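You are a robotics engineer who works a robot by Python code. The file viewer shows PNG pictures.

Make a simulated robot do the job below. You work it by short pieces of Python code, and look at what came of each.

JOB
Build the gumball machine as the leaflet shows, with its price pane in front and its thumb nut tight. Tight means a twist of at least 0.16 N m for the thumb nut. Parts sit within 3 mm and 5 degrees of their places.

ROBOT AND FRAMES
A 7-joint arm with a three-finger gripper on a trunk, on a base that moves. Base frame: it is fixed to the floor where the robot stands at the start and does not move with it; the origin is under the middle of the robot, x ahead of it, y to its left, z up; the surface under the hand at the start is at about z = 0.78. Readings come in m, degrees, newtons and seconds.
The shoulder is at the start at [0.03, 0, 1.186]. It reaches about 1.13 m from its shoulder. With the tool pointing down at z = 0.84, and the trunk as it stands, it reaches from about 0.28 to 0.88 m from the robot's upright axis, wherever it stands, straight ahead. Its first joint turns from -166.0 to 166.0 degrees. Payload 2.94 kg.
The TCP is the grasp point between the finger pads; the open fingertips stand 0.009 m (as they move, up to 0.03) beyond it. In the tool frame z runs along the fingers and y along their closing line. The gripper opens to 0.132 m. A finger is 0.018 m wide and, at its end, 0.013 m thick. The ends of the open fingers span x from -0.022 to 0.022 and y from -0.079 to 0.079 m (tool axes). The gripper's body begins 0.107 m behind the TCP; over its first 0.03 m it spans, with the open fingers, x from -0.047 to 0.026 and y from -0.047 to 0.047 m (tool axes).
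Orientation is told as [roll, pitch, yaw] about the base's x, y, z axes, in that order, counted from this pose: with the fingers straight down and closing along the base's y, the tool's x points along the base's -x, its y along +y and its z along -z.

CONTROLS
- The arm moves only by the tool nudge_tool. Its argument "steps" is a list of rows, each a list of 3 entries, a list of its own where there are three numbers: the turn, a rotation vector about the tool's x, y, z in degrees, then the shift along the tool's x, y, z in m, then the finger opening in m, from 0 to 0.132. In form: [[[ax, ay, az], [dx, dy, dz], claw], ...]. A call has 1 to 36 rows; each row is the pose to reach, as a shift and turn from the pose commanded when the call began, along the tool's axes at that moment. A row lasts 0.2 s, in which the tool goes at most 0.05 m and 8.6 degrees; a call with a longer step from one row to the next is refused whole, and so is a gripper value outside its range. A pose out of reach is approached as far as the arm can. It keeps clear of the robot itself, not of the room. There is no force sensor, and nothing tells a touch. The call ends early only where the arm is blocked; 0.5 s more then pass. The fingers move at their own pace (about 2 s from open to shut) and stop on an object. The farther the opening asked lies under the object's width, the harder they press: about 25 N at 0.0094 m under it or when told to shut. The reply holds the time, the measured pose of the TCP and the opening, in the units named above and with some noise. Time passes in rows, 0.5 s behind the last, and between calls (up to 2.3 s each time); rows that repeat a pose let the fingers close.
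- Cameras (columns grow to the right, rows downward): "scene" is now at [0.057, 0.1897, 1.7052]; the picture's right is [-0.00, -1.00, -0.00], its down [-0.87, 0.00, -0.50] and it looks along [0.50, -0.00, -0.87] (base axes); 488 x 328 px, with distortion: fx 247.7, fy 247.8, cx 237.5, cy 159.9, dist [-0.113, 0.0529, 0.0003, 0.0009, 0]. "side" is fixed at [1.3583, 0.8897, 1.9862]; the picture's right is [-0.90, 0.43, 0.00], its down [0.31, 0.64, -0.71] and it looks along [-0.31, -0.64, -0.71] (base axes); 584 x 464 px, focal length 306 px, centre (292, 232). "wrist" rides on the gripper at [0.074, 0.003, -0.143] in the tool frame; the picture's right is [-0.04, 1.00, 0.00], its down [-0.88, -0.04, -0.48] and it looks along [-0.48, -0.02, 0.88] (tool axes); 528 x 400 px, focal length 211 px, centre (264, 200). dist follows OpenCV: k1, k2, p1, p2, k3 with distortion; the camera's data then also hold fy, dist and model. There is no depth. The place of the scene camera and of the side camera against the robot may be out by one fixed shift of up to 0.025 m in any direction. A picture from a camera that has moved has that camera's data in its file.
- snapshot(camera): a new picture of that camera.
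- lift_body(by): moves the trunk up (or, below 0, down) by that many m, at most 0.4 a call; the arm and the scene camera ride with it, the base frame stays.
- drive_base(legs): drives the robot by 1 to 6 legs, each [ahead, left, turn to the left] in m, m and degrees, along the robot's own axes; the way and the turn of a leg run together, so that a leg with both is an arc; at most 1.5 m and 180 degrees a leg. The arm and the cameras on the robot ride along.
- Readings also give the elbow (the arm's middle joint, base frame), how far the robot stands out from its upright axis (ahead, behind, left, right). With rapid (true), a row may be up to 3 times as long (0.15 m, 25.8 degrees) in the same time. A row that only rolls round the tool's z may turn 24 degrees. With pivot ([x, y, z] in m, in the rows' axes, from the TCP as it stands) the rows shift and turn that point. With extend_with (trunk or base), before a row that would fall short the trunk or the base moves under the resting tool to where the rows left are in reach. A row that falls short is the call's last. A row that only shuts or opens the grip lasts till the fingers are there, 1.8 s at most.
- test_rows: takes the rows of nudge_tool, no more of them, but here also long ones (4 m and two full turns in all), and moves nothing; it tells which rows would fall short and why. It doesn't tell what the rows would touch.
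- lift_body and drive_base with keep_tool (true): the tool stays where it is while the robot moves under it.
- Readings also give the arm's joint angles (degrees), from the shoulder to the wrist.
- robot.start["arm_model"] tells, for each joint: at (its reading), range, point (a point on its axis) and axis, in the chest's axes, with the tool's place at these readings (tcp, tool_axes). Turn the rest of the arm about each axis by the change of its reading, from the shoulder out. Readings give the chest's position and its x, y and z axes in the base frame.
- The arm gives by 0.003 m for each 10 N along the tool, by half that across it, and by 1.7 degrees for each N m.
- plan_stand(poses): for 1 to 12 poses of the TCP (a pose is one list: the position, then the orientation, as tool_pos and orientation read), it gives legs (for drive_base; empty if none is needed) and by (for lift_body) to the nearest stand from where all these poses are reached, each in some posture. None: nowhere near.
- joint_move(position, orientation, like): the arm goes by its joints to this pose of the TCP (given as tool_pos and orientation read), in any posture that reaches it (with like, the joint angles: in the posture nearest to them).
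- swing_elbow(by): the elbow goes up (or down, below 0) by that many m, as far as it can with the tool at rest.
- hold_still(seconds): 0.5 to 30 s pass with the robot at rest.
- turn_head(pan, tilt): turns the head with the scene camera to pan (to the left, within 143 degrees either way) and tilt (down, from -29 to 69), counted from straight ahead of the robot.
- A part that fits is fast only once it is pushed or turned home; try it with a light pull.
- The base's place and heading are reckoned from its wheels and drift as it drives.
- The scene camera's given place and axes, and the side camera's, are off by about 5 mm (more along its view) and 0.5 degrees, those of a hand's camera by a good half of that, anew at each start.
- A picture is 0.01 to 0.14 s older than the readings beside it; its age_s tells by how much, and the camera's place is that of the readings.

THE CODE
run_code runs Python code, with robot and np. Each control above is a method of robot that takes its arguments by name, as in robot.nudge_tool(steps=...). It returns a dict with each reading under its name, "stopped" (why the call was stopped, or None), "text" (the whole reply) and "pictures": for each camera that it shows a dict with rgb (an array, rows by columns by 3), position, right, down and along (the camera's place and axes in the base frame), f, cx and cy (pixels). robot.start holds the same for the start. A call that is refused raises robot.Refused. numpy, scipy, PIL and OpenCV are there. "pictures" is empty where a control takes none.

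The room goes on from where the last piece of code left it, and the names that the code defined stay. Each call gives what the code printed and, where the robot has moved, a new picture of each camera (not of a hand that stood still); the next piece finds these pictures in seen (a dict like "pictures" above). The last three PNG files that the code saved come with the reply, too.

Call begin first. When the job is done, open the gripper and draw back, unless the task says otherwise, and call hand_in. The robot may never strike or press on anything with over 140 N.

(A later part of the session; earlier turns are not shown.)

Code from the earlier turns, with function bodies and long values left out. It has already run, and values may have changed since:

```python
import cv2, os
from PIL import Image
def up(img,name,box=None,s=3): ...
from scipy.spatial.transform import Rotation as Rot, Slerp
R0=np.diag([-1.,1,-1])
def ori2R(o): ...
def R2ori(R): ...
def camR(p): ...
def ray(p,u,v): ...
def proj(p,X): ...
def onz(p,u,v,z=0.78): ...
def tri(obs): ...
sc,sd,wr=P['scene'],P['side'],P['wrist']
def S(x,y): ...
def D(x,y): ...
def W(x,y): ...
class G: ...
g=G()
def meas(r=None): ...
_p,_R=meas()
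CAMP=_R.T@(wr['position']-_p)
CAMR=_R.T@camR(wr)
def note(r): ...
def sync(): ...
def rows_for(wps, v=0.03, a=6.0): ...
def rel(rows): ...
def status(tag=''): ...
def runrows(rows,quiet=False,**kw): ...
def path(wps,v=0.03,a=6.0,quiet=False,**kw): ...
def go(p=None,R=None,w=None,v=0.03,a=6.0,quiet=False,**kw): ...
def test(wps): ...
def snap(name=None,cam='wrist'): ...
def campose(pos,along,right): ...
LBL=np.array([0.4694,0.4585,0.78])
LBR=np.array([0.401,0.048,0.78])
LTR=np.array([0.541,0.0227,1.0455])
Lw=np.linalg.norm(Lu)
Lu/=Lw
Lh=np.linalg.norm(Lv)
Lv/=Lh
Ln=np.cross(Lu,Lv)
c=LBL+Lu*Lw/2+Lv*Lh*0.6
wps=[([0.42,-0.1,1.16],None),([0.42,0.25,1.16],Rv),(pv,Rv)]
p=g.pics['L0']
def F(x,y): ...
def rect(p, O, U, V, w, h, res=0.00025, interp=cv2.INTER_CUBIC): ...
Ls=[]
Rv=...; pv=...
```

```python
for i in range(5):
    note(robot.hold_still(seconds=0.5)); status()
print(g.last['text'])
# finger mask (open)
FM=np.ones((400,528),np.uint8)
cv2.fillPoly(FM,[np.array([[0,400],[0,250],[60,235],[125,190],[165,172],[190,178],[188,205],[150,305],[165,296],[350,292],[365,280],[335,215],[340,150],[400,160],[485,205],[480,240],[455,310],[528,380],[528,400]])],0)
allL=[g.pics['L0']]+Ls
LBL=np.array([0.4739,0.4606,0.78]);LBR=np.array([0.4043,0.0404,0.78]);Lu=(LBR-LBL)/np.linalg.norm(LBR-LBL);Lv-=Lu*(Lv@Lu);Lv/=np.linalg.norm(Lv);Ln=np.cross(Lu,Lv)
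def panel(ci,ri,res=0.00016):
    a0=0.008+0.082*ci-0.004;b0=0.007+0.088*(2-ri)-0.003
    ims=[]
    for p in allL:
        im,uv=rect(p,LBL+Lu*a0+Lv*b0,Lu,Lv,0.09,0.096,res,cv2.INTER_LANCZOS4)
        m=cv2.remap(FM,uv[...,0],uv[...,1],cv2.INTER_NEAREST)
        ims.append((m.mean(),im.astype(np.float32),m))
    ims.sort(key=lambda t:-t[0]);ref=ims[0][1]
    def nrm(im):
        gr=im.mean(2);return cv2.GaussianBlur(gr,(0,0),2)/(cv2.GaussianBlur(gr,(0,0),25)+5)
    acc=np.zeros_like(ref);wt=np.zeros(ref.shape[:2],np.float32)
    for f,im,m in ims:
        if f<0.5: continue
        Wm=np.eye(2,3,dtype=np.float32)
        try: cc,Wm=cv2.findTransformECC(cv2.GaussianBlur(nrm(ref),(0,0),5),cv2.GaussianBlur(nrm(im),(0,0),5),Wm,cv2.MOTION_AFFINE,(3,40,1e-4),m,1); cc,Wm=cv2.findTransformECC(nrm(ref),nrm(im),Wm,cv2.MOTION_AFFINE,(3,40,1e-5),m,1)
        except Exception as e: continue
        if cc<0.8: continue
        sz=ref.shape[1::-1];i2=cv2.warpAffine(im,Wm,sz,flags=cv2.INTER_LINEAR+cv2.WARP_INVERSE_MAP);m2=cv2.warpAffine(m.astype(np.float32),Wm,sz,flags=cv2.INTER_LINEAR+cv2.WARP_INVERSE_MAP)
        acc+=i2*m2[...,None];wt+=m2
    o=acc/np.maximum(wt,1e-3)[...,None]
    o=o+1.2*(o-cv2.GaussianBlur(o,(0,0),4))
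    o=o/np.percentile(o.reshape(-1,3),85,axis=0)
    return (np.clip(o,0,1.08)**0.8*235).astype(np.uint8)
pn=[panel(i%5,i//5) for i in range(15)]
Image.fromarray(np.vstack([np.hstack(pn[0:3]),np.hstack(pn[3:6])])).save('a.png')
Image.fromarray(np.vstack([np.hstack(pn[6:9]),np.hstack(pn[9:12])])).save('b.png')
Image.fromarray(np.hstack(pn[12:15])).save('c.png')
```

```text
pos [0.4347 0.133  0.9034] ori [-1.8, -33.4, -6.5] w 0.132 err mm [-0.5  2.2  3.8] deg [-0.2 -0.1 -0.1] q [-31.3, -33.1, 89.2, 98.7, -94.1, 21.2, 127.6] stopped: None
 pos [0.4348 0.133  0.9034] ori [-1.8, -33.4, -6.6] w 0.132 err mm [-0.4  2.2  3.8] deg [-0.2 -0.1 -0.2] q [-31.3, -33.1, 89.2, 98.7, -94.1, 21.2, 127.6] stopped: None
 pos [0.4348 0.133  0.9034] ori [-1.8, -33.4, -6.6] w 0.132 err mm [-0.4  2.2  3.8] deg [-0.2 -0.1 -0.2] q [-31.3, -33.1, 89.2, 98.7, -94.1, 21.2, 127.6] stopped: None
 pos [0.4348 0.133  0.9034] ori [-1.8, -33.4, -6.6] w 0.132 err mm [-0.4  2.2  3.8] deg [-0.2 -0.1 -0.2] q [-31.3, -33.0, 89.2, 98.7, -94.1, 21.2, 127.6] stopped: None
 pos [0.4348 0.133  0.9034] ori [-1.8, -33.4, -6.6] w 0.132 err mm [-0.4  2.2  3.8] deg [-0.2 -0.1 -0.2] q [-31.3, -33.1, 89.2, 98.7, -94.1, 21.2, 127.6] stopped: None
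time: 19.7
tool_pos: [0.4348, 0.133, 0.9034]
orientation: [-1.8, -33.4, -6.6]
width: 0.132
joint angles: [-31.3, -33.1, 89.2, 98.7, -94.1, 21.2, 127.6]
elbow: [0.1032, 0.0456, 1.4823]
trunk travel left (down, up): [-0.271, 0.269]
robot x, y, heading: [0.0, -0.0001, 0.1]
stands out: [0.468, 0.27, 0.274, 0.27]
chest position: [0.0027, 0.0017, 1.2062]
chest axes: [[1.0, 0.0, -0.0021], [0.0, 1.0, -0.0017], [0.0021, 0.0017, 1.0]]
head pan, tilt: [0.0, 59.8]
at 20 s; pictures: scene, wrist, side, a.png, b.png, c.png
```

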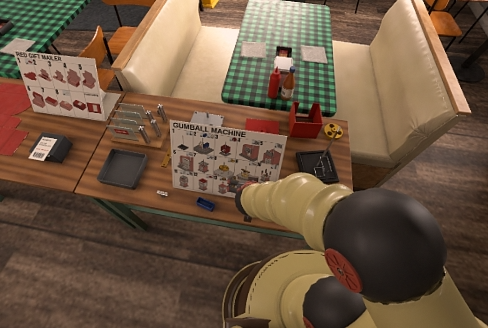

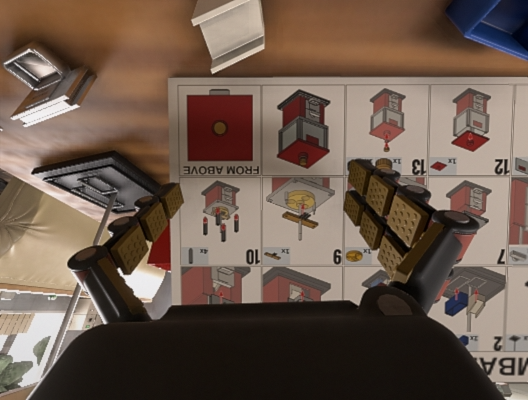

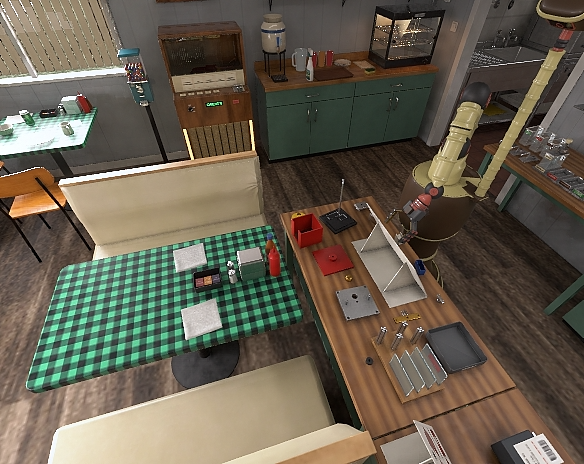

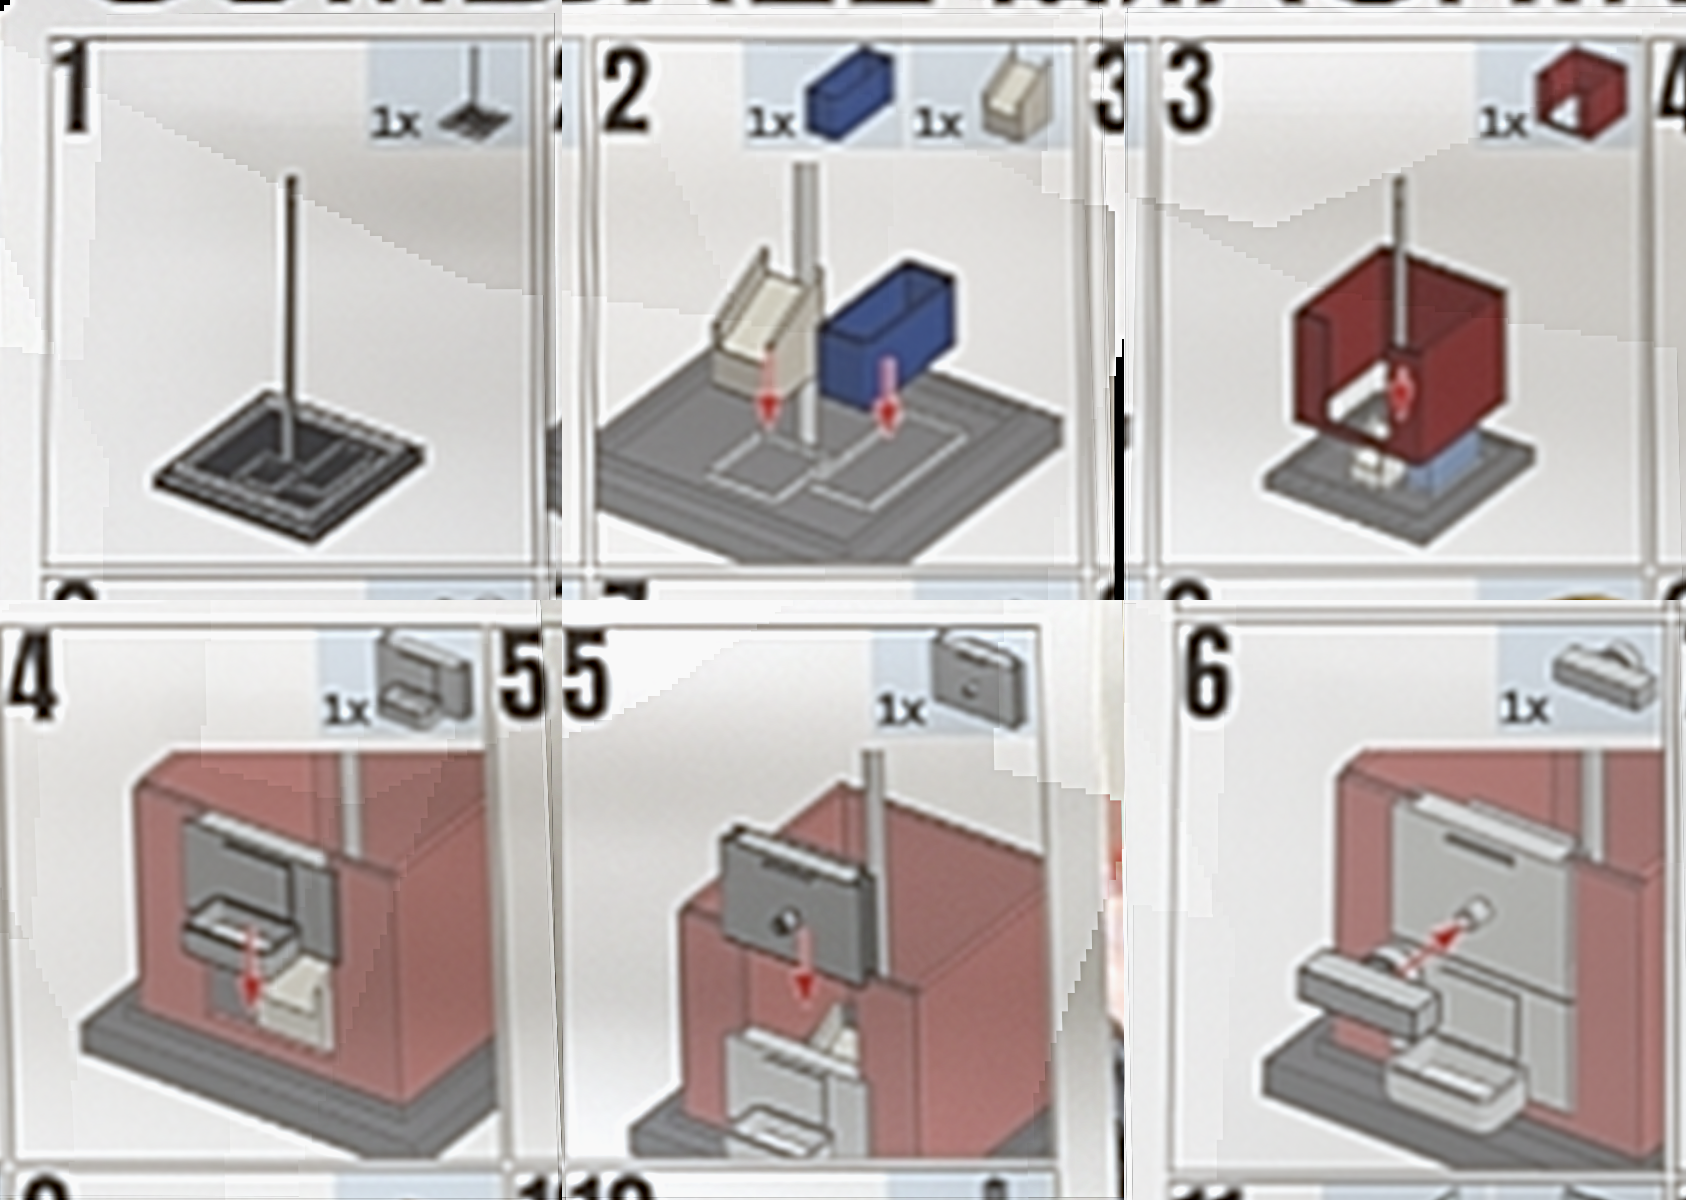

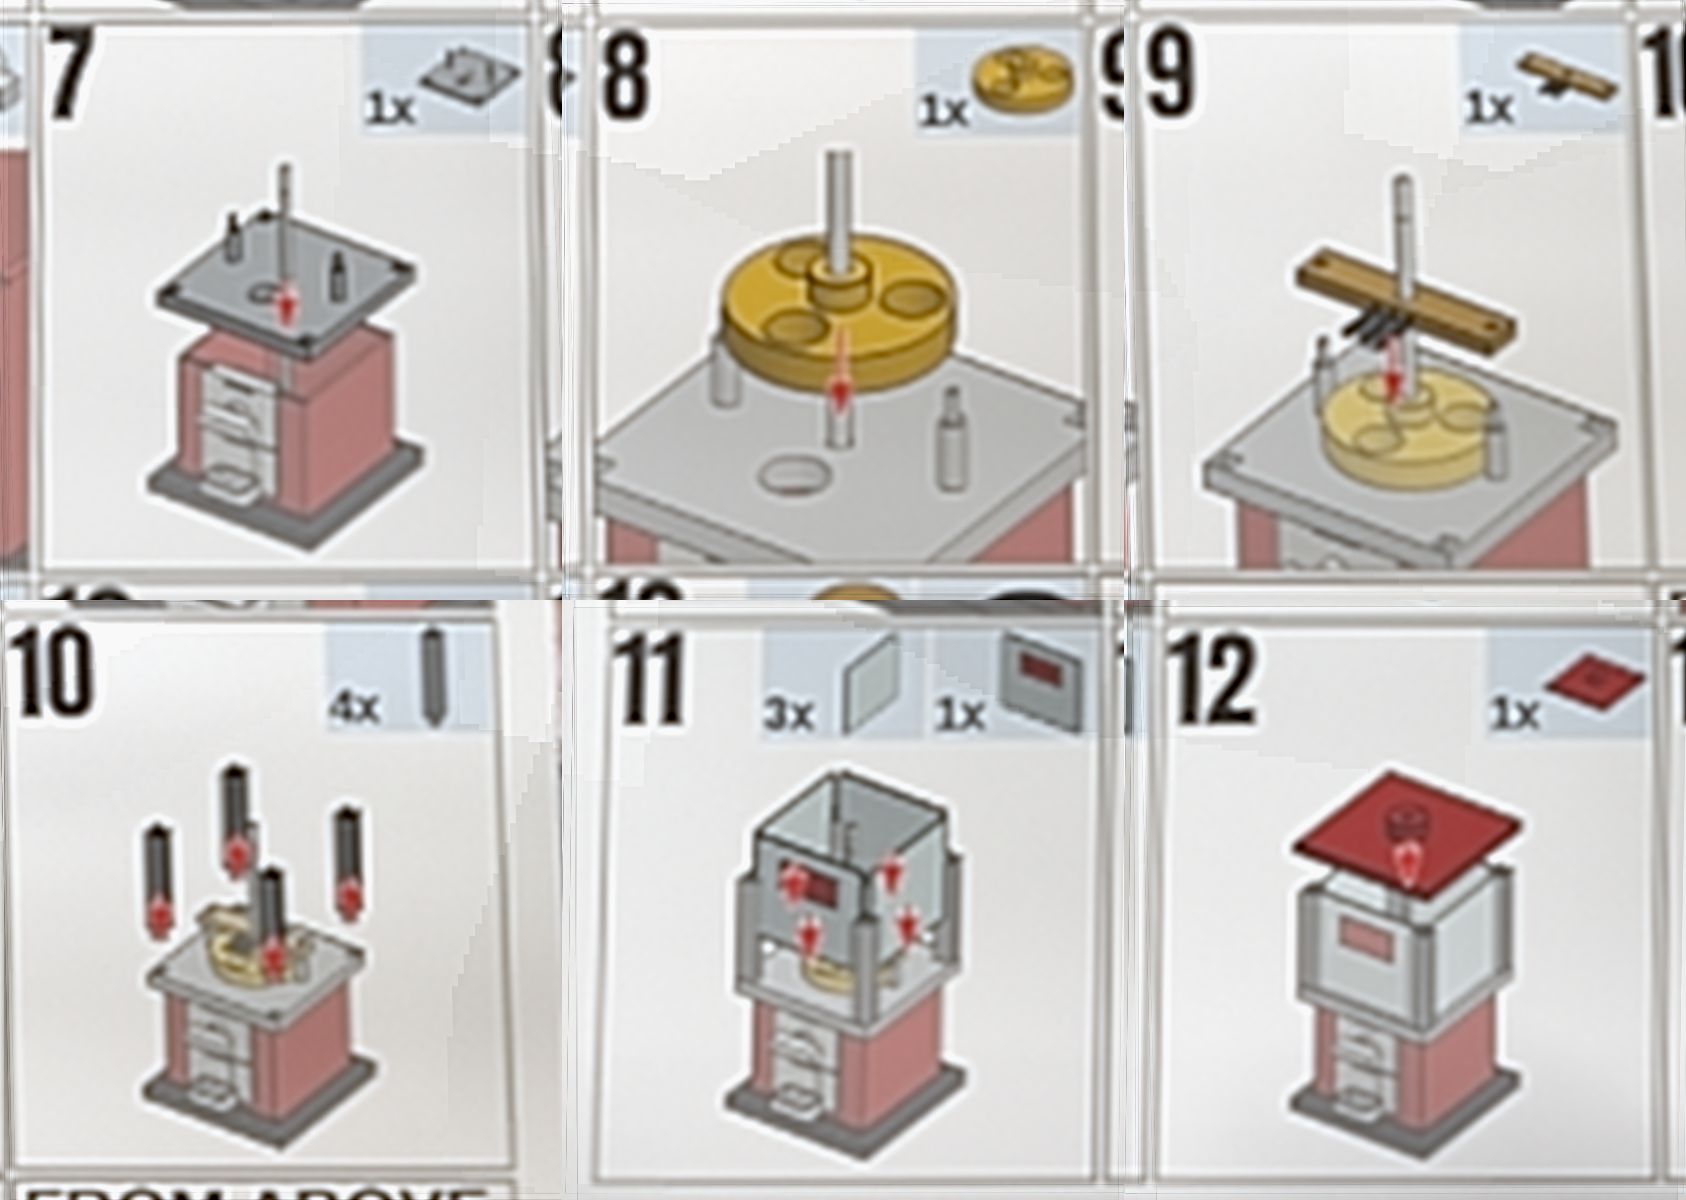

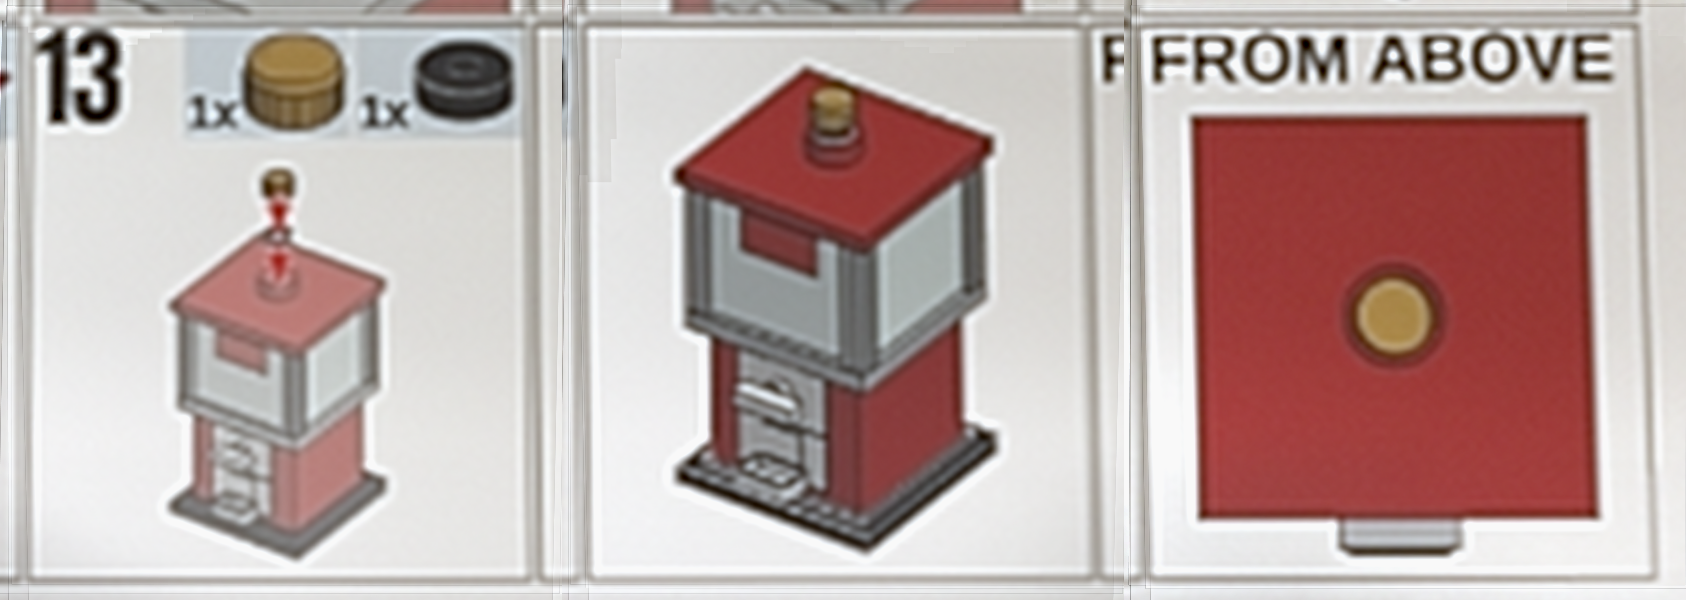

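```python
cp=np.array([p['tR'].T@(p['position']-p['tp']) for p in allL]);print(cp.mean(0),cp.std(0)*1000)
cr=Rot.from_matrix([p['tR'].T@camR(p) for p in allL]);print(cr.mean().as_matrix(),(cr*cr.mean().inv()).as_rotvec(degrees=True).std(0))
print(allL[0]['position'].tolist(),allL[0]['right'].tolist())
def Rt(az,tilt,spin=0):
    # tool z leans by tilt toward azimuth az (deg); spin 0: camera under/behind, spin 180: camera on top
    return Rot.from_euler('z',az,degrees=True).as_matrix()@Rot.from_euler('y',-tilt,degrees=True).as_matrix()@Rot.from_euler('z',spin,degrees=True).as_matrix()@R0
def fine(p=None,R=None,n=2,tol=0.0002,quiet=True):
    p=g.pc.copy() if p is None else np.array(p,float);R=g.Rc.copy() if R is None else R
    for i in range(n):
        pm,Rm=meas()
        if np.linalg.norm(pm-p)<tol and np.degrees(Rot.from_matrix(Rm.T@R).magnitude())<0.12: break
        sync(); rows=rows_for([(p,R)]); runrows(rows+rows[-1:],quiet=True)
    g.pc,g.Rc=p,R
    if not quiet: status()
def view(name,p,R,**kw):
    go(p,R,quiet=True,**kw); note(robot.hold_still(seconds=0.5)); return snap(name)
sync()
go([0.36,0.13,1.0],None)
view('s1',[0.36,0.13,0.93],Rt(-9,0))
view('s2',[0.37,0.30,0.93],Rt(-9,0))
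view('s3',[0.40,0.50,0.90],Rt(-9,0))
status()
for n,k in zip('abc',('s1','s2','s3')): up(g.pics[k]['rgb'],n+'.png',(64,0,464,300),4)
```

```text
[ 0.0728  0.003  -0.1431] [1.1248 0.4575 0.659 ]
[[-0.0429 -0.8786 -0.4756]
 [ 0.9991 -0.038  -0.0199]
 [-0.0006 -0.476   0.8794]] [0.0982 0.0543 0.0604]
[0.3126, 0.2724, 1.0502] [0.166, 0.9861, -0.0021]
 pos [0.3616 0.1261 0.9977] ori [-1.6, -33.6, -6.6] w 0.132 err mm [ 1.6 -3.9 -2.3] deg [ 0.1 -0.2  0.1] q [-39.3, -38.6, 65.5, 123.8, -77.9, 25.1, 117.8] stopped: None
 pos [0.3989 0.4978 0.8992] ori [0.1, 0.2, -8.7] w 0.132 err mm [-1.1 -2.2 -0.8] deg [0.1 0.2 0.3] q [-53.4, 48.7, -7.7, 104.9, 0.4, 33.7, 61.8] stopped: None
at 29 s; pictures: scene, wrist, side, a.png, b.png, c.png
```

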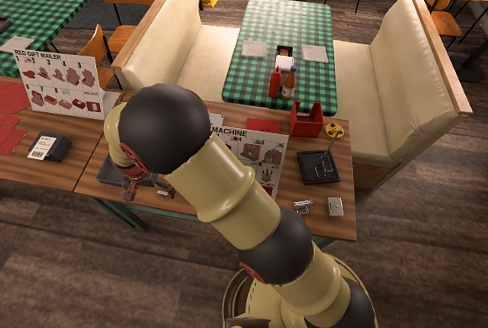

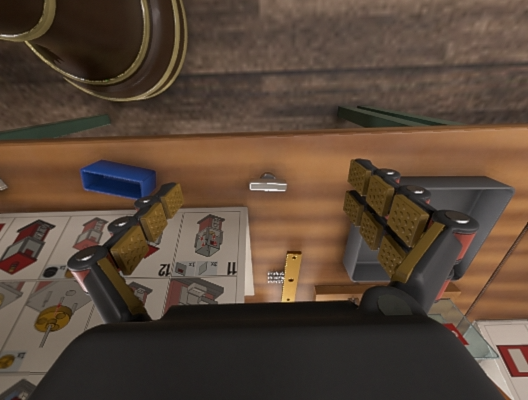

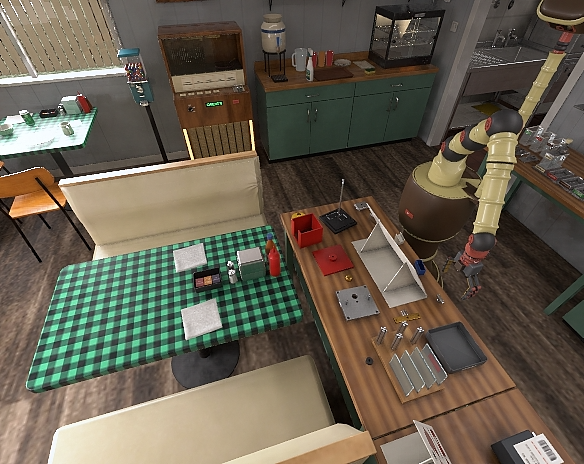

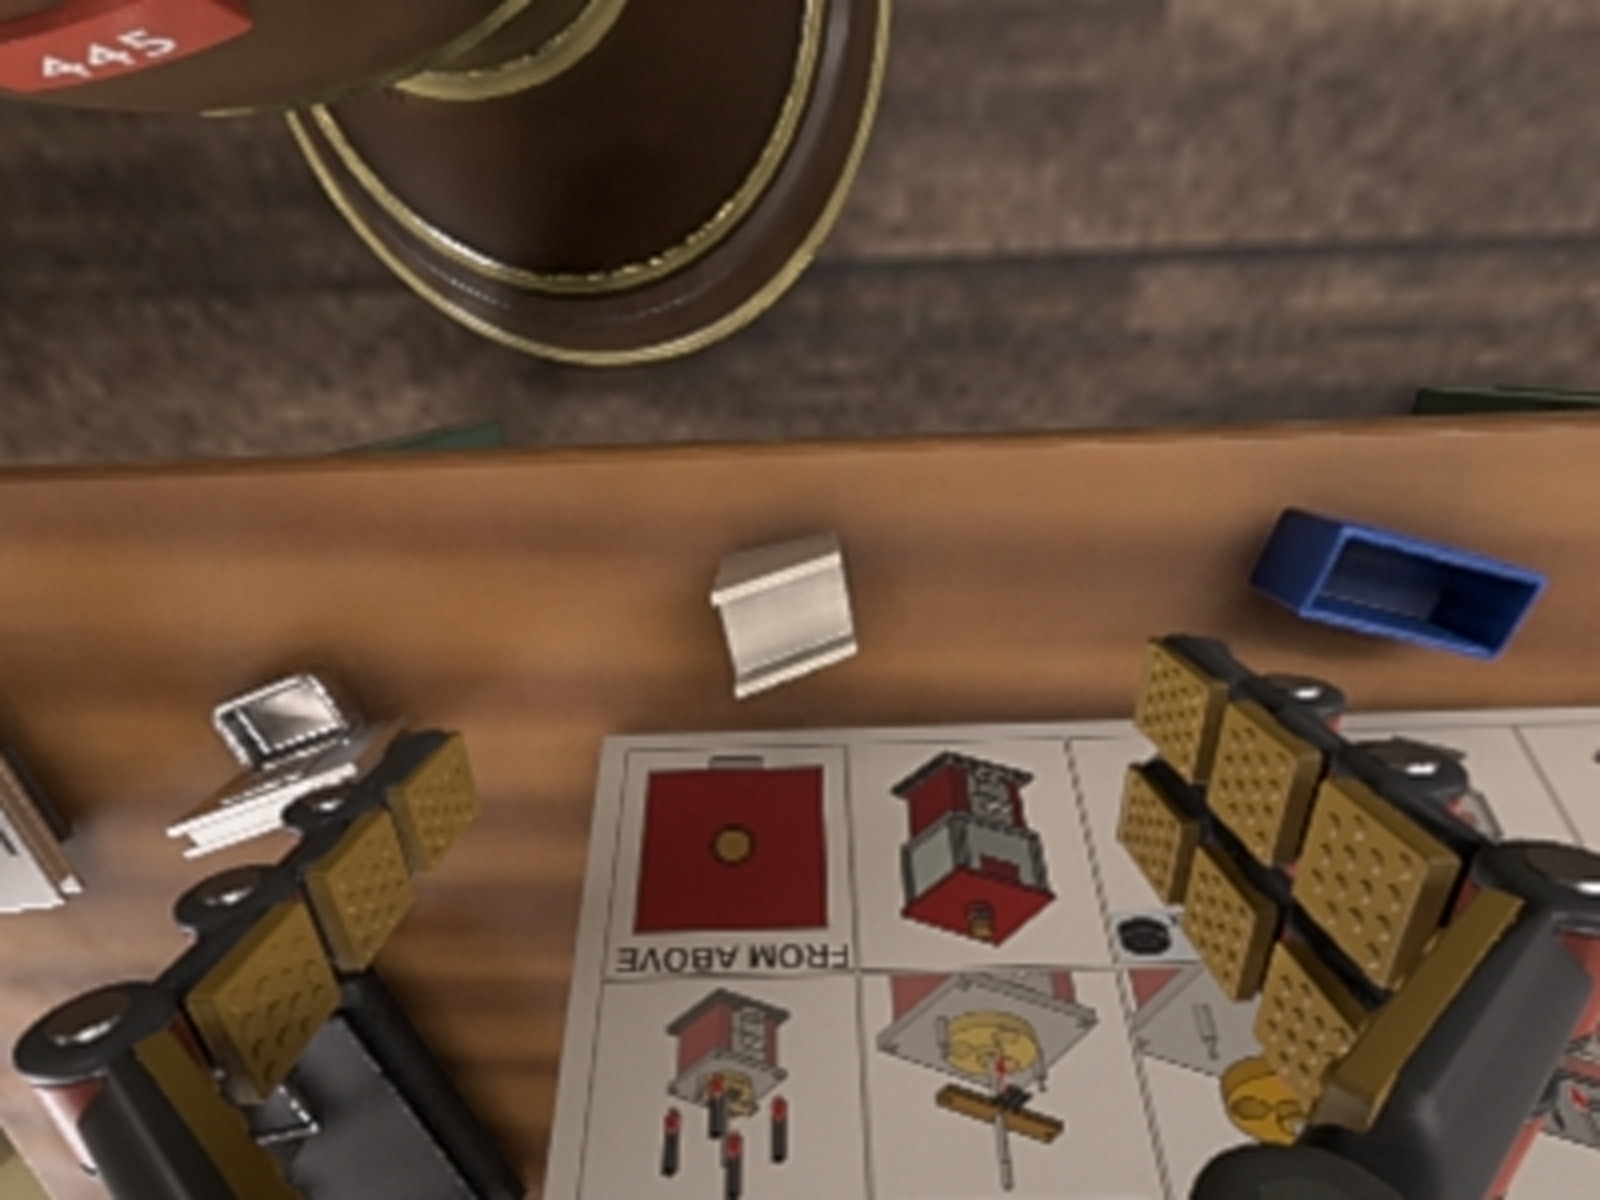

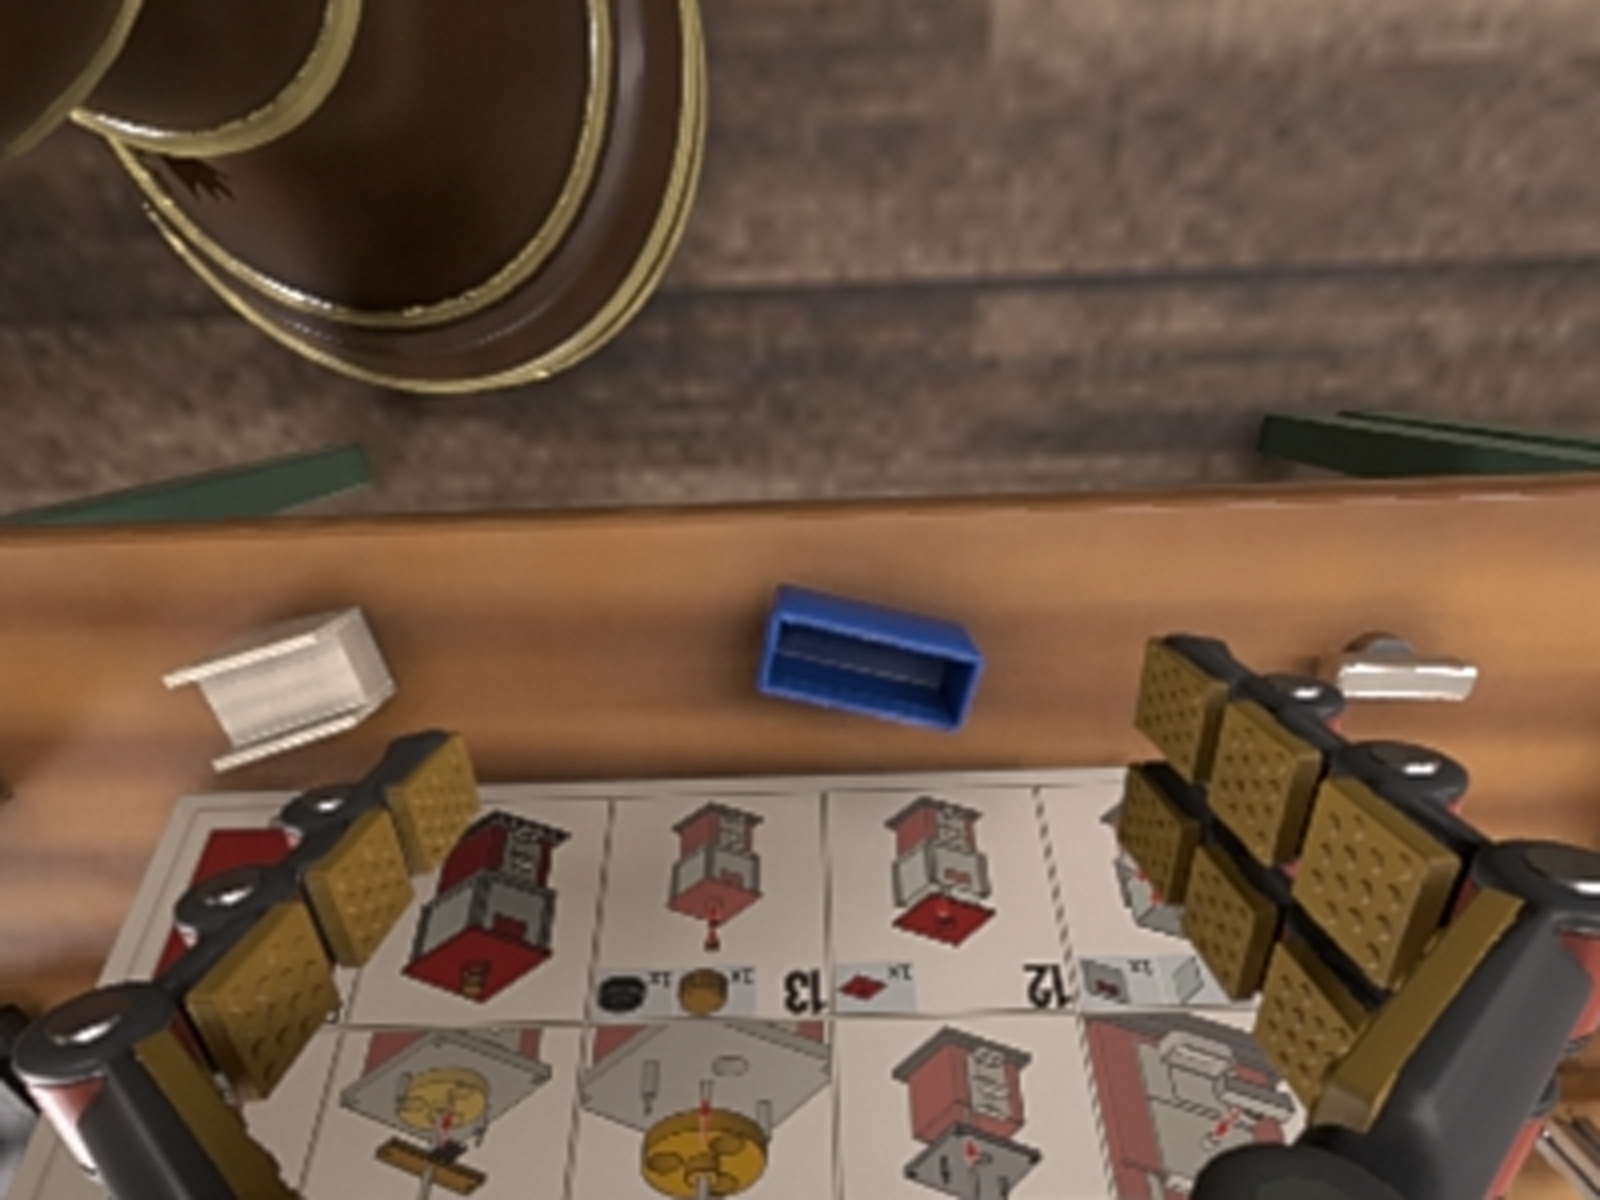

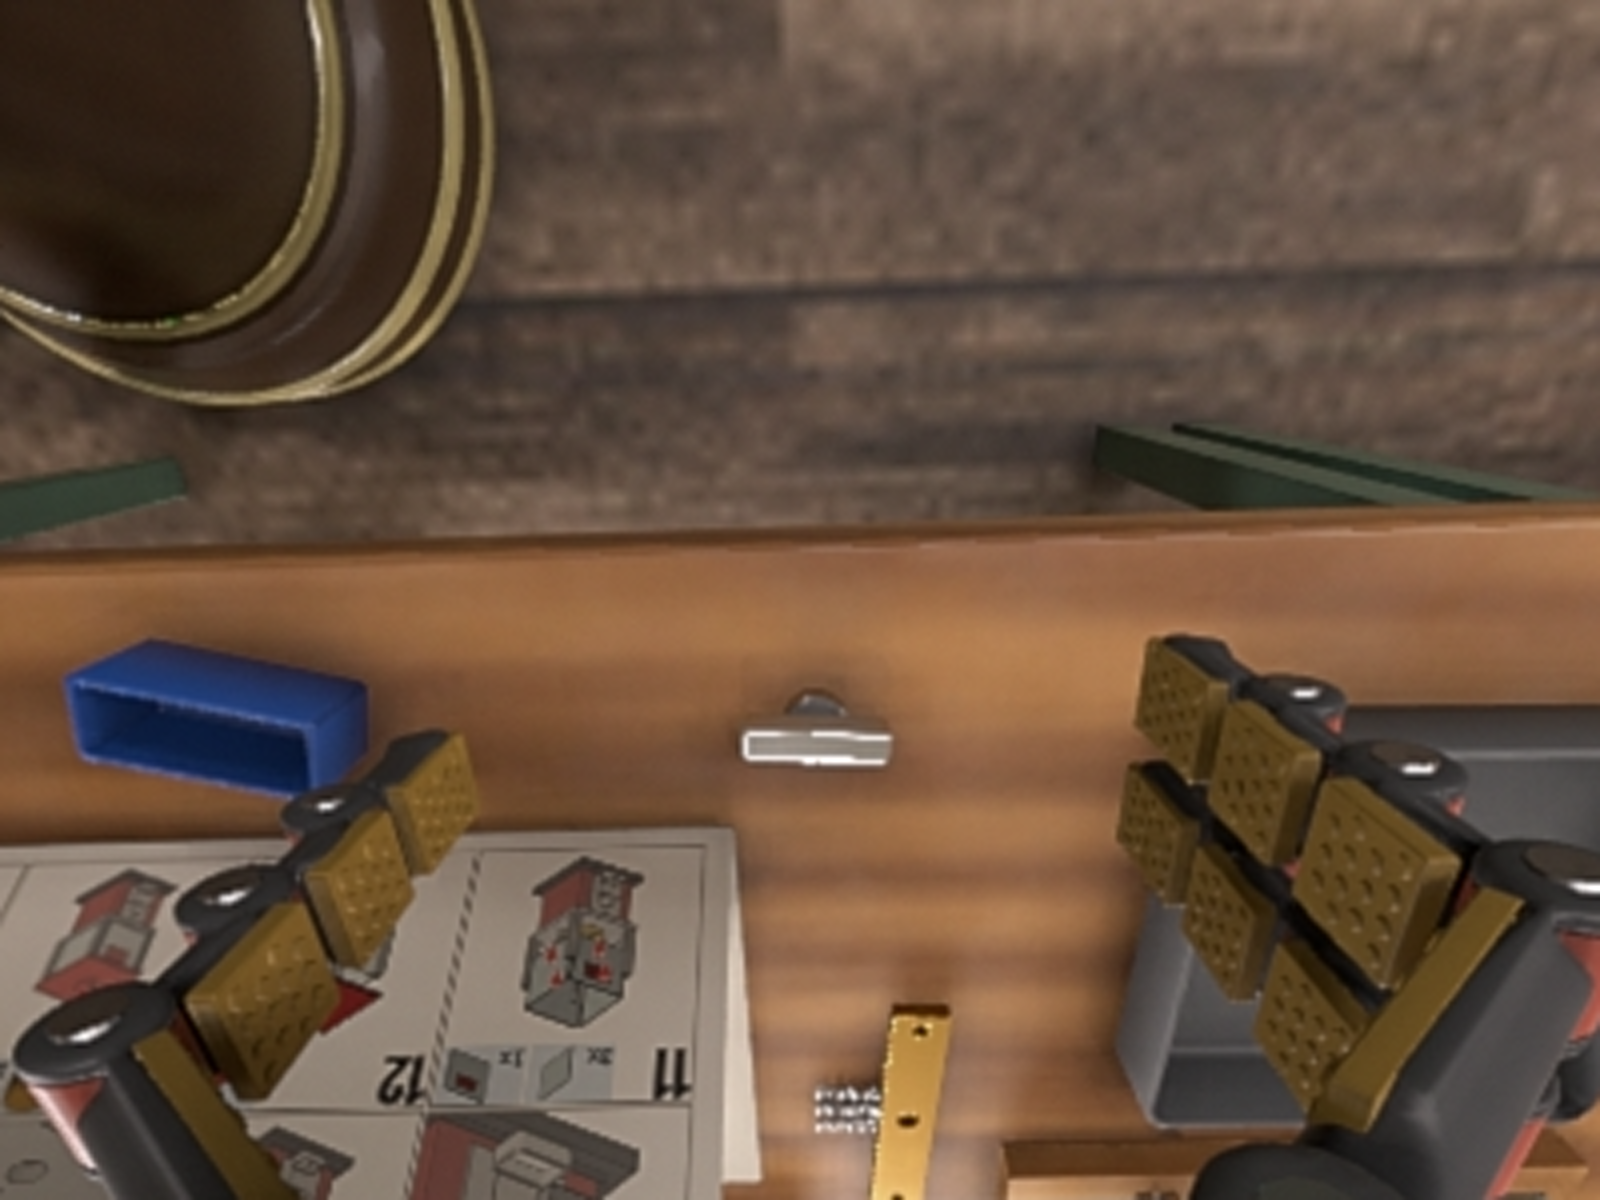

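```python
for p in allL+[g.pics[k] for k in('s1','s2','s3')]:
    print((p['tR'].T@(p['position']-p['tp']))*1000,(Rot.from_matrix(p['tR'].T@camR(p))*cr.mean().inv()).as_rotvec(degrees=True).round(2))
r=robot.snapshot(camera='wrist');print(r.keys());print(r['text']);print({a:b for a,b in r['pictures']['wrist'].items() if a!='rgb'})
for i in range(3):
    p=snap();print(p['position'],p['along'],p['tp'])
```

```text
[  72.3918    3.1576 -142.6379] [ 0.06 -0.01 -0.06]
[  73.1692    3.2359 -144.2315] [ 0.04 -0.01 -0.02]
[  72.0601    3.4843 -143.1477] [ 0.08 -0.04  0.04]
[  71.7435    2.8958 -142.2025] [ 0.04 -0.04  0.1 ]
[  71.2574    2.6021 -144.0365] [-0.14  0.08 -0.07]
[  71.6794    2.5821 -143.811 ] [0.06 0.01 0.11]
[  73.3276    3.6798 -143.1943] [-0.04 -0.09 -0.03]
[  73.0732    3.2751 -142.6637] [ 0.12 -0.02 -0.03]
[  74.7472    3.1045 -142.8849] [-0.01  0.   -0.01]
[  74.5045    2.0586 -142.4523] [-0.21  0.1  -0.02]
[  73.0566    1.6938 -144.1431] [-0.01 -0.02  0.04]
[  73.0967    3.3035 -142.9402] [0.07 0.   0.15]
[  74.2069    3.9434 -143.1352] [ 0.12 -0.03  0.01]
dict_keys(['stopped', 'text', 'taken', 'pictures'])
taken
{'position': array([0.3266, 0.5126, 1.0426]), 'right': array([0.1938, 0.981 , 0.0002]), 'down': array([ 0.8641, -0.1708,  0.4734]), 'along': array([ 0.4644, -0.0916, -0.8809]), 'f': 210.7, 'cx': 264.0, 'cy': 200.0, 'age_s': 0.119}
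[0.3266 0.5126 1.0426] [ 0.4644 -0.0916 -0.8809] [0.3989 0.4978 0.8992]
[0.3266 0.5126 1.0426] [ 0.4644 -0.0916 -0.8809] [0.3989 0.4978 0.8992]
[0.3266 0.5126 1.0426] [ 0.4644 -0.0916 -0.8809] [0.3989 0.4978 0.8992]
at 29 s; pictures: none, as the robot has not moved
```

```python
GP=np.array([[x,y,z] for x in(-.025,.025) for y in(-.09,.09) for z in(.012,-.06)]+[[x,y,z] for x in(-.055,.1) for y in(-.055,.055) for z in(-.107,-.2)])
def clear_leaf(p,R):
    X=p+GP@R.T; return ((X-LBL)@Ln).min(),X[:,2].min()-0.78
C=LBL+Lu*0.21+Lv*0.17
cal=[];poses=[]
for az,t,s,a,d in [(-9,35,-60,0.12,.07),(20,35,-75,0.15,.09),(20,50,0,0.2,.07),(-9,60,40,0.21,.06),(-9,50,80,0.25,.08),(-35,35,50,0.2,.09),(-40,30,0,0.21,.08),(-9,10,0,0.25,.06),(-9,33,0,0.21,.15)]:
    poses.append((LBL+Lu*a+Lv*0.17+Ln*d,Rt(az,t,s)))
rows=rows_for([([0.38,0.45,0.98],None)]+poses)
print(np.min([clear_leaf(p,R) for p,R,w in rows[4:]],axis=0))
r=test([([0.38,0.45,0.98],None)]+poses)
```

```text
[0.0171 0.102 ]
every row is in reach
at 29 s; pictures: scene, wrist, side
```

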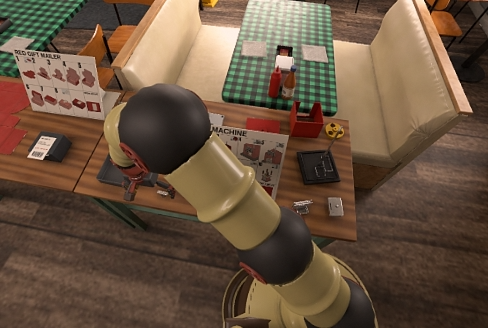

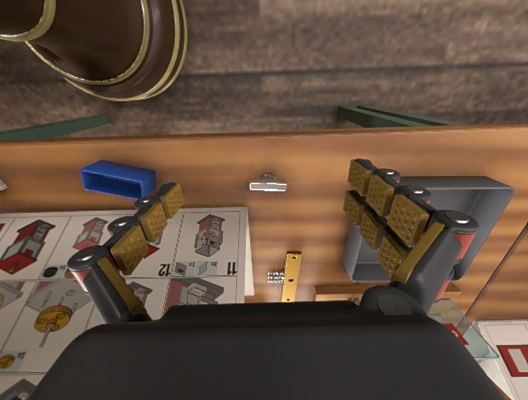

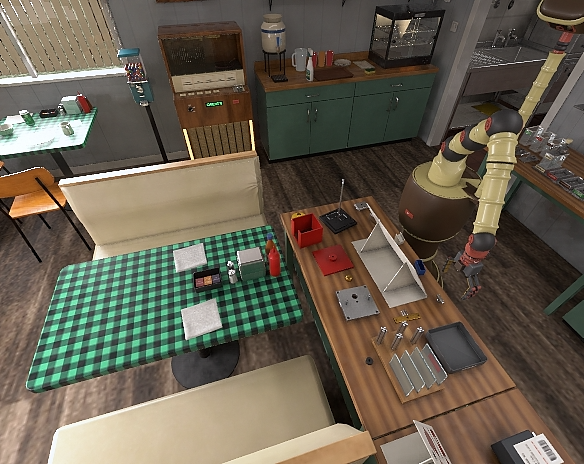

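```python
_snap0=snap
def snap(name=None,cam='wrist'):
    p=_snap0(name,cam); p['q']=g.last['joint angles']; p['chest']=(g.last['chest position'],g.last['chest axes']); return p
go([0.38,0.45,0.98],None)
for i,(p_,R_) in enumerate(poses):
    cal.append(view('c%d'%i,p_+Ln*0.015,R_)); status()
Image.fromarray(np.vstack([np.hstack([c['rgb'] for c in cal[i*3:i*3+3]]) for i in range(3)])).save('a.png')
```

```text
pos [0.3778 0.4479 0.9791] ori [0.1, 0.2, -8.7] w 0.132 err mm [-2.2 -2.1 -0.9] deg [0.1 0.2 0.3] q [-52.0, 36.7, -7.6, 114.0, 0.3, 36.6, 60.4] stopped: None
 pos [0.4566 0.3374 0.9691] ori [31.3, -16.5, -73.3] w 0.132 err mm [-3.  -3.9 -0.9] deg [ 0.2 -0.   0.4] q [-52.6, -7.0, 55.8, 94.6, -62.4, 34.5, 173.8] stopped: None
 pos [0.4366 0.3115 0.9785] ori [34.0, -8.6, -57.2] w 0.132 err mm [-0.7 -3.1 -0.9] deg [-0.1  0.   0.4] q [-44.5, -23.3, 63.6, 103.7, -76.4, 14.0, 171.1] stopped: None
 pos [0.4454 0.258  0.9679] ori [0.2, -49.7, 20.1] w 0.132 err mm [-1.1 -4.4 -2.1] deg [0.  0.3 0.3] q [-39.8, -46.9, 87.9, 103.4, -129.5, 19.2, 144.1] stopped: None
 pos [0.4515 0.2481 0.9631] ori [-48.2, -41.5, 50.5] w 0.132 err mm [-2.1 -3.  -2.2] deg [-0.1 -0.   0.2] q [-55.8, -17.6, 75.3, 99.9, -101.3, 52.9, 114.6] stopped: None
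 pos [0.4286 0.2129 0.9727] ori [-49.3, -7.5, 74.8] w 0.132 err mm [-1.  -1.6 -2. ] deg [-0.1  0.3  0.3] q [-51.2, -16.5, 59.5, 115.5, -100.3, 42.2, 71.9] stopped: None
 pos [0.4298 0.2622 0.9778] ori [-28.0, -21.7, 20.6] w 0.132 err mm [ 0.7 -3.1 -1.6] deg [0.2 0.  0.2] q [-51.9, -3.4, 48.1, 101.5, -53.3, 45.3, 79.2] stopped: None
 pos [0.4356 0.2498 0.9746] ori [-0.2, -30.0, -39.4] w 0.132 err mm [-0.6 -4.2 -0.1] deg [-0.1  0.1  0.5] q [-48.0, -7.0, 54.0, 95.7, -44.6, 45.4, 121.9] stopped: None
 pos [0.4444 0.208  0.9642] ori [0.3, -10.0, -9.1] w 0.132 err mm [-2.6 -3.6 -1.1] deg [ 0.3 -0.  -0. ] q [-30.1, -4.4, 41.4, 107.8, -13.3, 27.6, 50.5] stopped: None
 pos [0.3733 0.2599 1.0044] ori [0.1, -32.9, -9.0] w 0.132 err mm [-2.  -4.2 -3.4] deg [0.1 0.1 0.1] q [-54.9, -27.1, 60.0, 109.0, -56.1, 35.9, 110.1] stopped: None
at 56 s; pictures: scene, wrist, side, a.png
```

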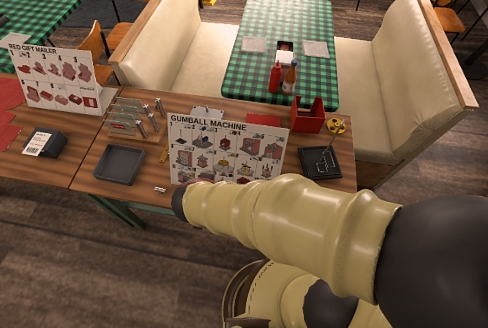

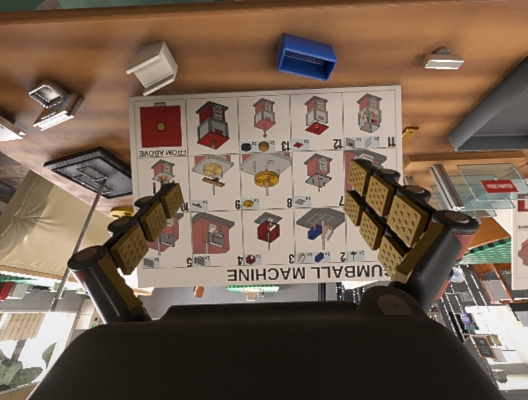

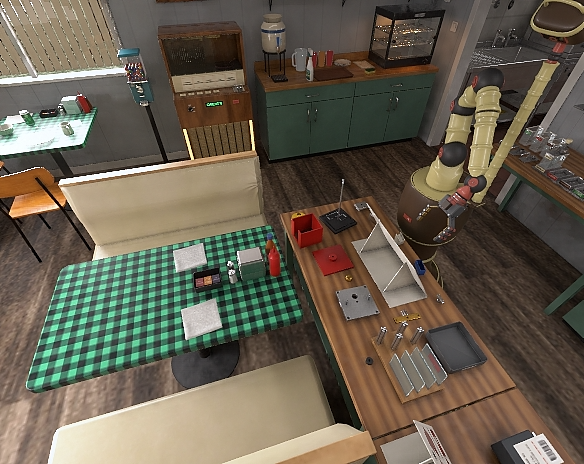

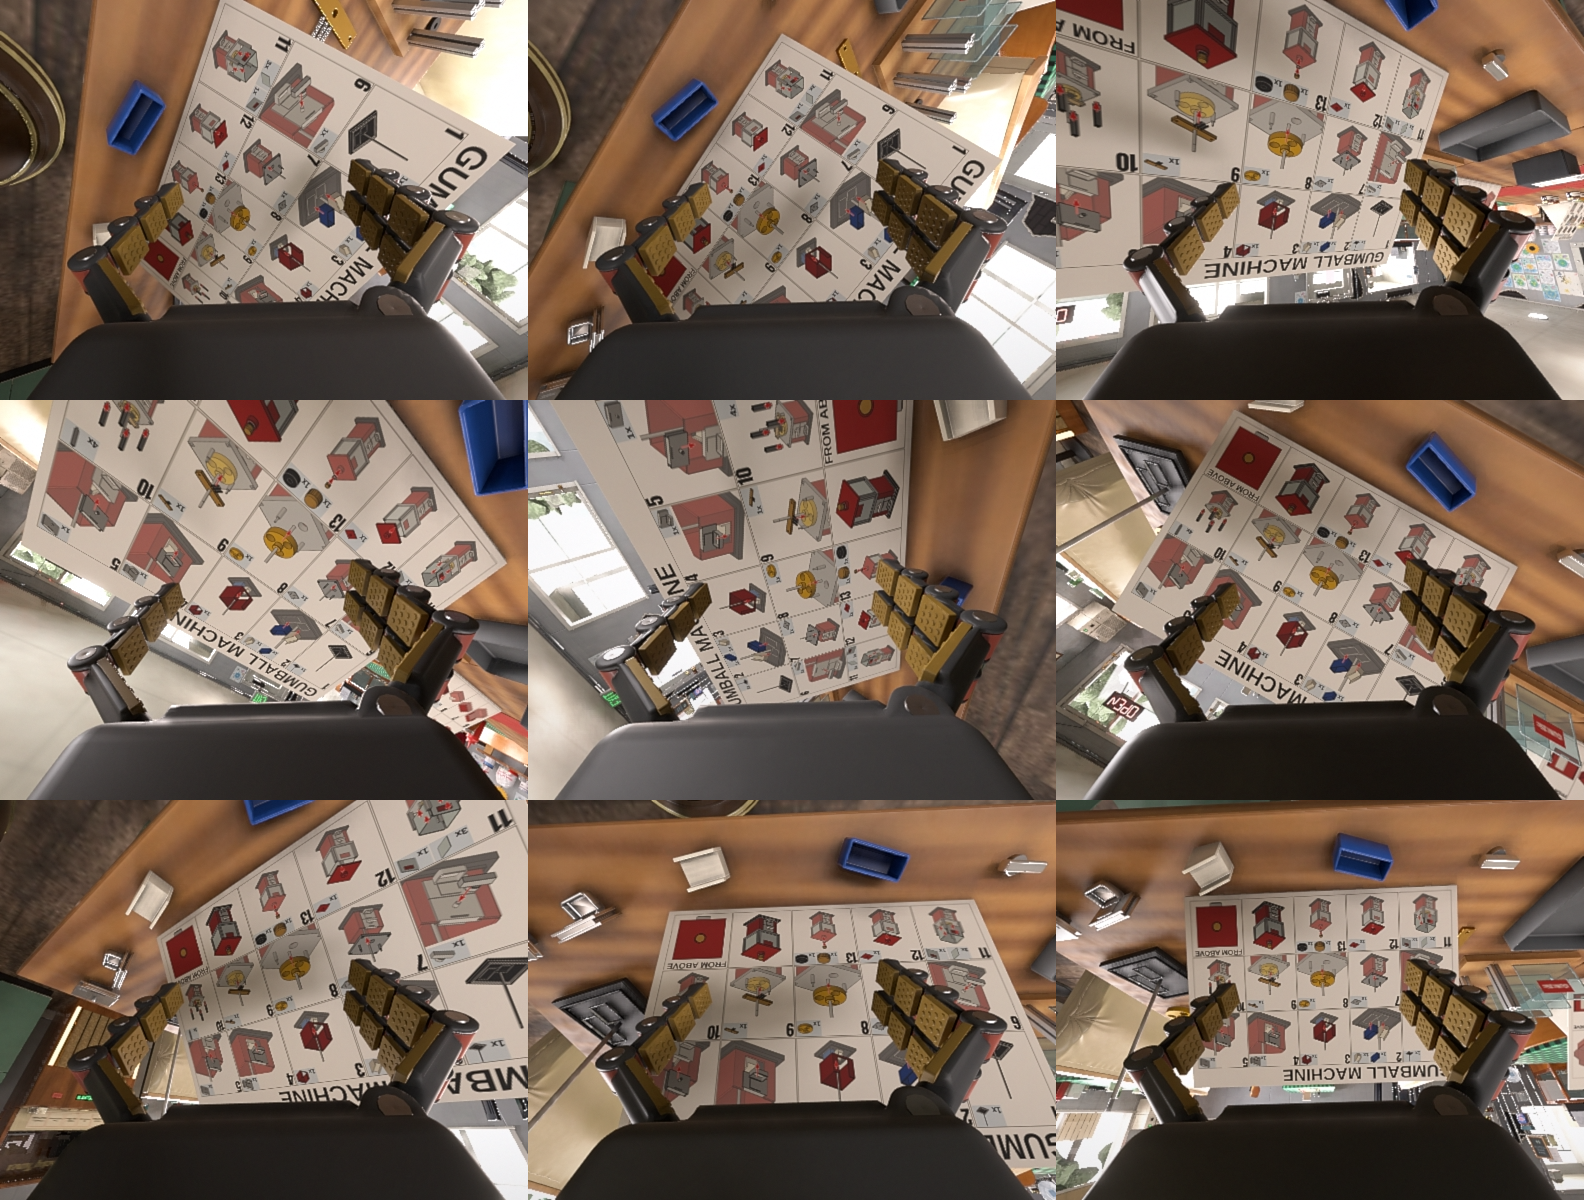

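```python
from scipy.optimize import least_squares
V=allL+cal+[g.pics['s1'],g.pics['s2']]
def tracks(Vs,O,U,Vv,srch=14):
    res=0.0005;H=0.30;Wd=0.425
    R_=[]
    for p in Vs:
        im,uv=rect(p,O,U,Vv,Wd,H,res);m=cv2.remap(FM,uv[...,0],uv[...,1],cv2.INTER_NEAREST)
        gr=im.astype(np.float32).mean(2);gr=cv2.GaussianBlur(gr,(0,0),1.5)/(cv2.GaussianBlur(gr,(0,0),20)+5)
        R_.append((gr,m))
    out=[];h=24
    for y in range(h+srch+2,600-h-srch-2,42):
        for x in range(h+srch+2,850-h-srch-2,42):
            ok=[i for i,(gr,m) in enumerate(R_) if m[y-h-srch:y+h+srch,x-h-srch:x+h+srch].all()]
            if len(ok)<4: continue
            T=R_[ok[0]][0][y-h:y+h,x-h:x+h]
            gy,gx=np.gradient(T);ev=np.linalg.eigvalsh([[(gx*gx).mean(),(gx*gy).mean()],[(gx*gy).mean(),(gy*gy).mean()]])
            if ev[0]<3e-4: continue
            ob=[]
            for i in ok:
                s=cv2.matchTemplate(R_[i][0][y-h-srch:y+h+srch,x-h-srch:x+h+srch],T,cv2.TM_CCOEFF_NORMED)
                j,k=np.unravel_index(s.argmax(),s.shape)
                if s.max()<0.88 or min(j,k)==0 or max(j,k)==2*srch: continue
                dj=.5*(s[j-1,k]-s[j+1,k])/(s[j-1,k]-2*s[j,k]+s[j+1,k]);dk=.5*(s[j,k-1]-s[j,k+1])/(s[j,k-1]-2*s[j,k]+s[j,k+1])
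                X=O+U*(x+k+dk-srch)*res+Vv*(H-(y+j+dj-srch)*res)
                ob.append((i,*proj(Vs[i],X)[0]))
            if len(ob)>=4: out.append(((x*res,H-y*res),ob))
    return out
tk=tracks(V,LBL,Lu,Lv)
print(len(tk),np.bincount([o[0] for t in tk for o in t[1]]))
def setup(tk):
    ti=np.array([n for n,t in enumerate(tk) for o in t[1]]);vi=np.array([o[0] for t in tk for o in t[1]]);uv=np.array([o[1:] for t in tk for o in t[1]]);ab=np.array([t[0] for t in tk]);return ti,vi,uv,ab
ti,vi,uv,ab=setup(tk)
def ba(mode,usef=True):
    if mode=='cam': P0=np.array([p['position'] for p in V]);Rr=np.array([camR(p) for p in V]);cp0=np.zeros(3);cR0=np.eye(3)
    else: P0=np.array([p['tp'] for p in V]);Rr=np.array([p['tR'] for p in V]);cp0=cp.mean(0);cR0=cr.mean().as_matrix()
    def f(x):
        Pc=P0+Rr@(cp0+x[:3]);Rc=Rr@cR0@Rot.from_rotvec(x[3:6]).as_matrix();ff=210.7+x[6]*1000*usef
        a=x[10:].reshape(-1,2)+ab
        X=LBL+a[:,:1]*Lu+a[:,1:]*Lv+(x[7]+x[8]*a[:,:1]+x[9]*a[:,1:])*Ln
        c=np.einsum('ni,nij->nj',X[ti]-Pc[vi],Rc[vi]);return (ff*c[:,:2]/c[:,2:]+[264,200]-uv).ravel()
    s=least_squares(f,np.zeros(10+2*len(ab)),loss='soft_l1',f_scale=0.5)
    print(mode,'rms',np.sqrt((s.fun**2).mean()),'dp',s.x[:3]*1000,'dr',np.degrees(s.x[3:6]),'df',s.x[6]*1000,s.x[7:10]);return s
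s1=ba('cam');s2=ba('tool')
```

```text
155 [ 95  66  81  61  84 103  88  58  48  48  83  66  95  79 103  84  93  67 105  28  33]
cam rms 0.7446670433791612 dp [-0.7444  1.4854 -1.1194] dr [-0.0866  0.1299  0.0792] df -1.2089896966950273 [ 0.0058  0.0009 -0.0294]
tool rms 0.5411883602815588 dp [ 0.9098  0.5533 -0.9194] dr [-0.2295 -0.042   0.1233] df -0.6904921079952187 [ 0.0048  0.0042 -0.0288]
at 56 s; pictures: none, as the robot has not moved
```

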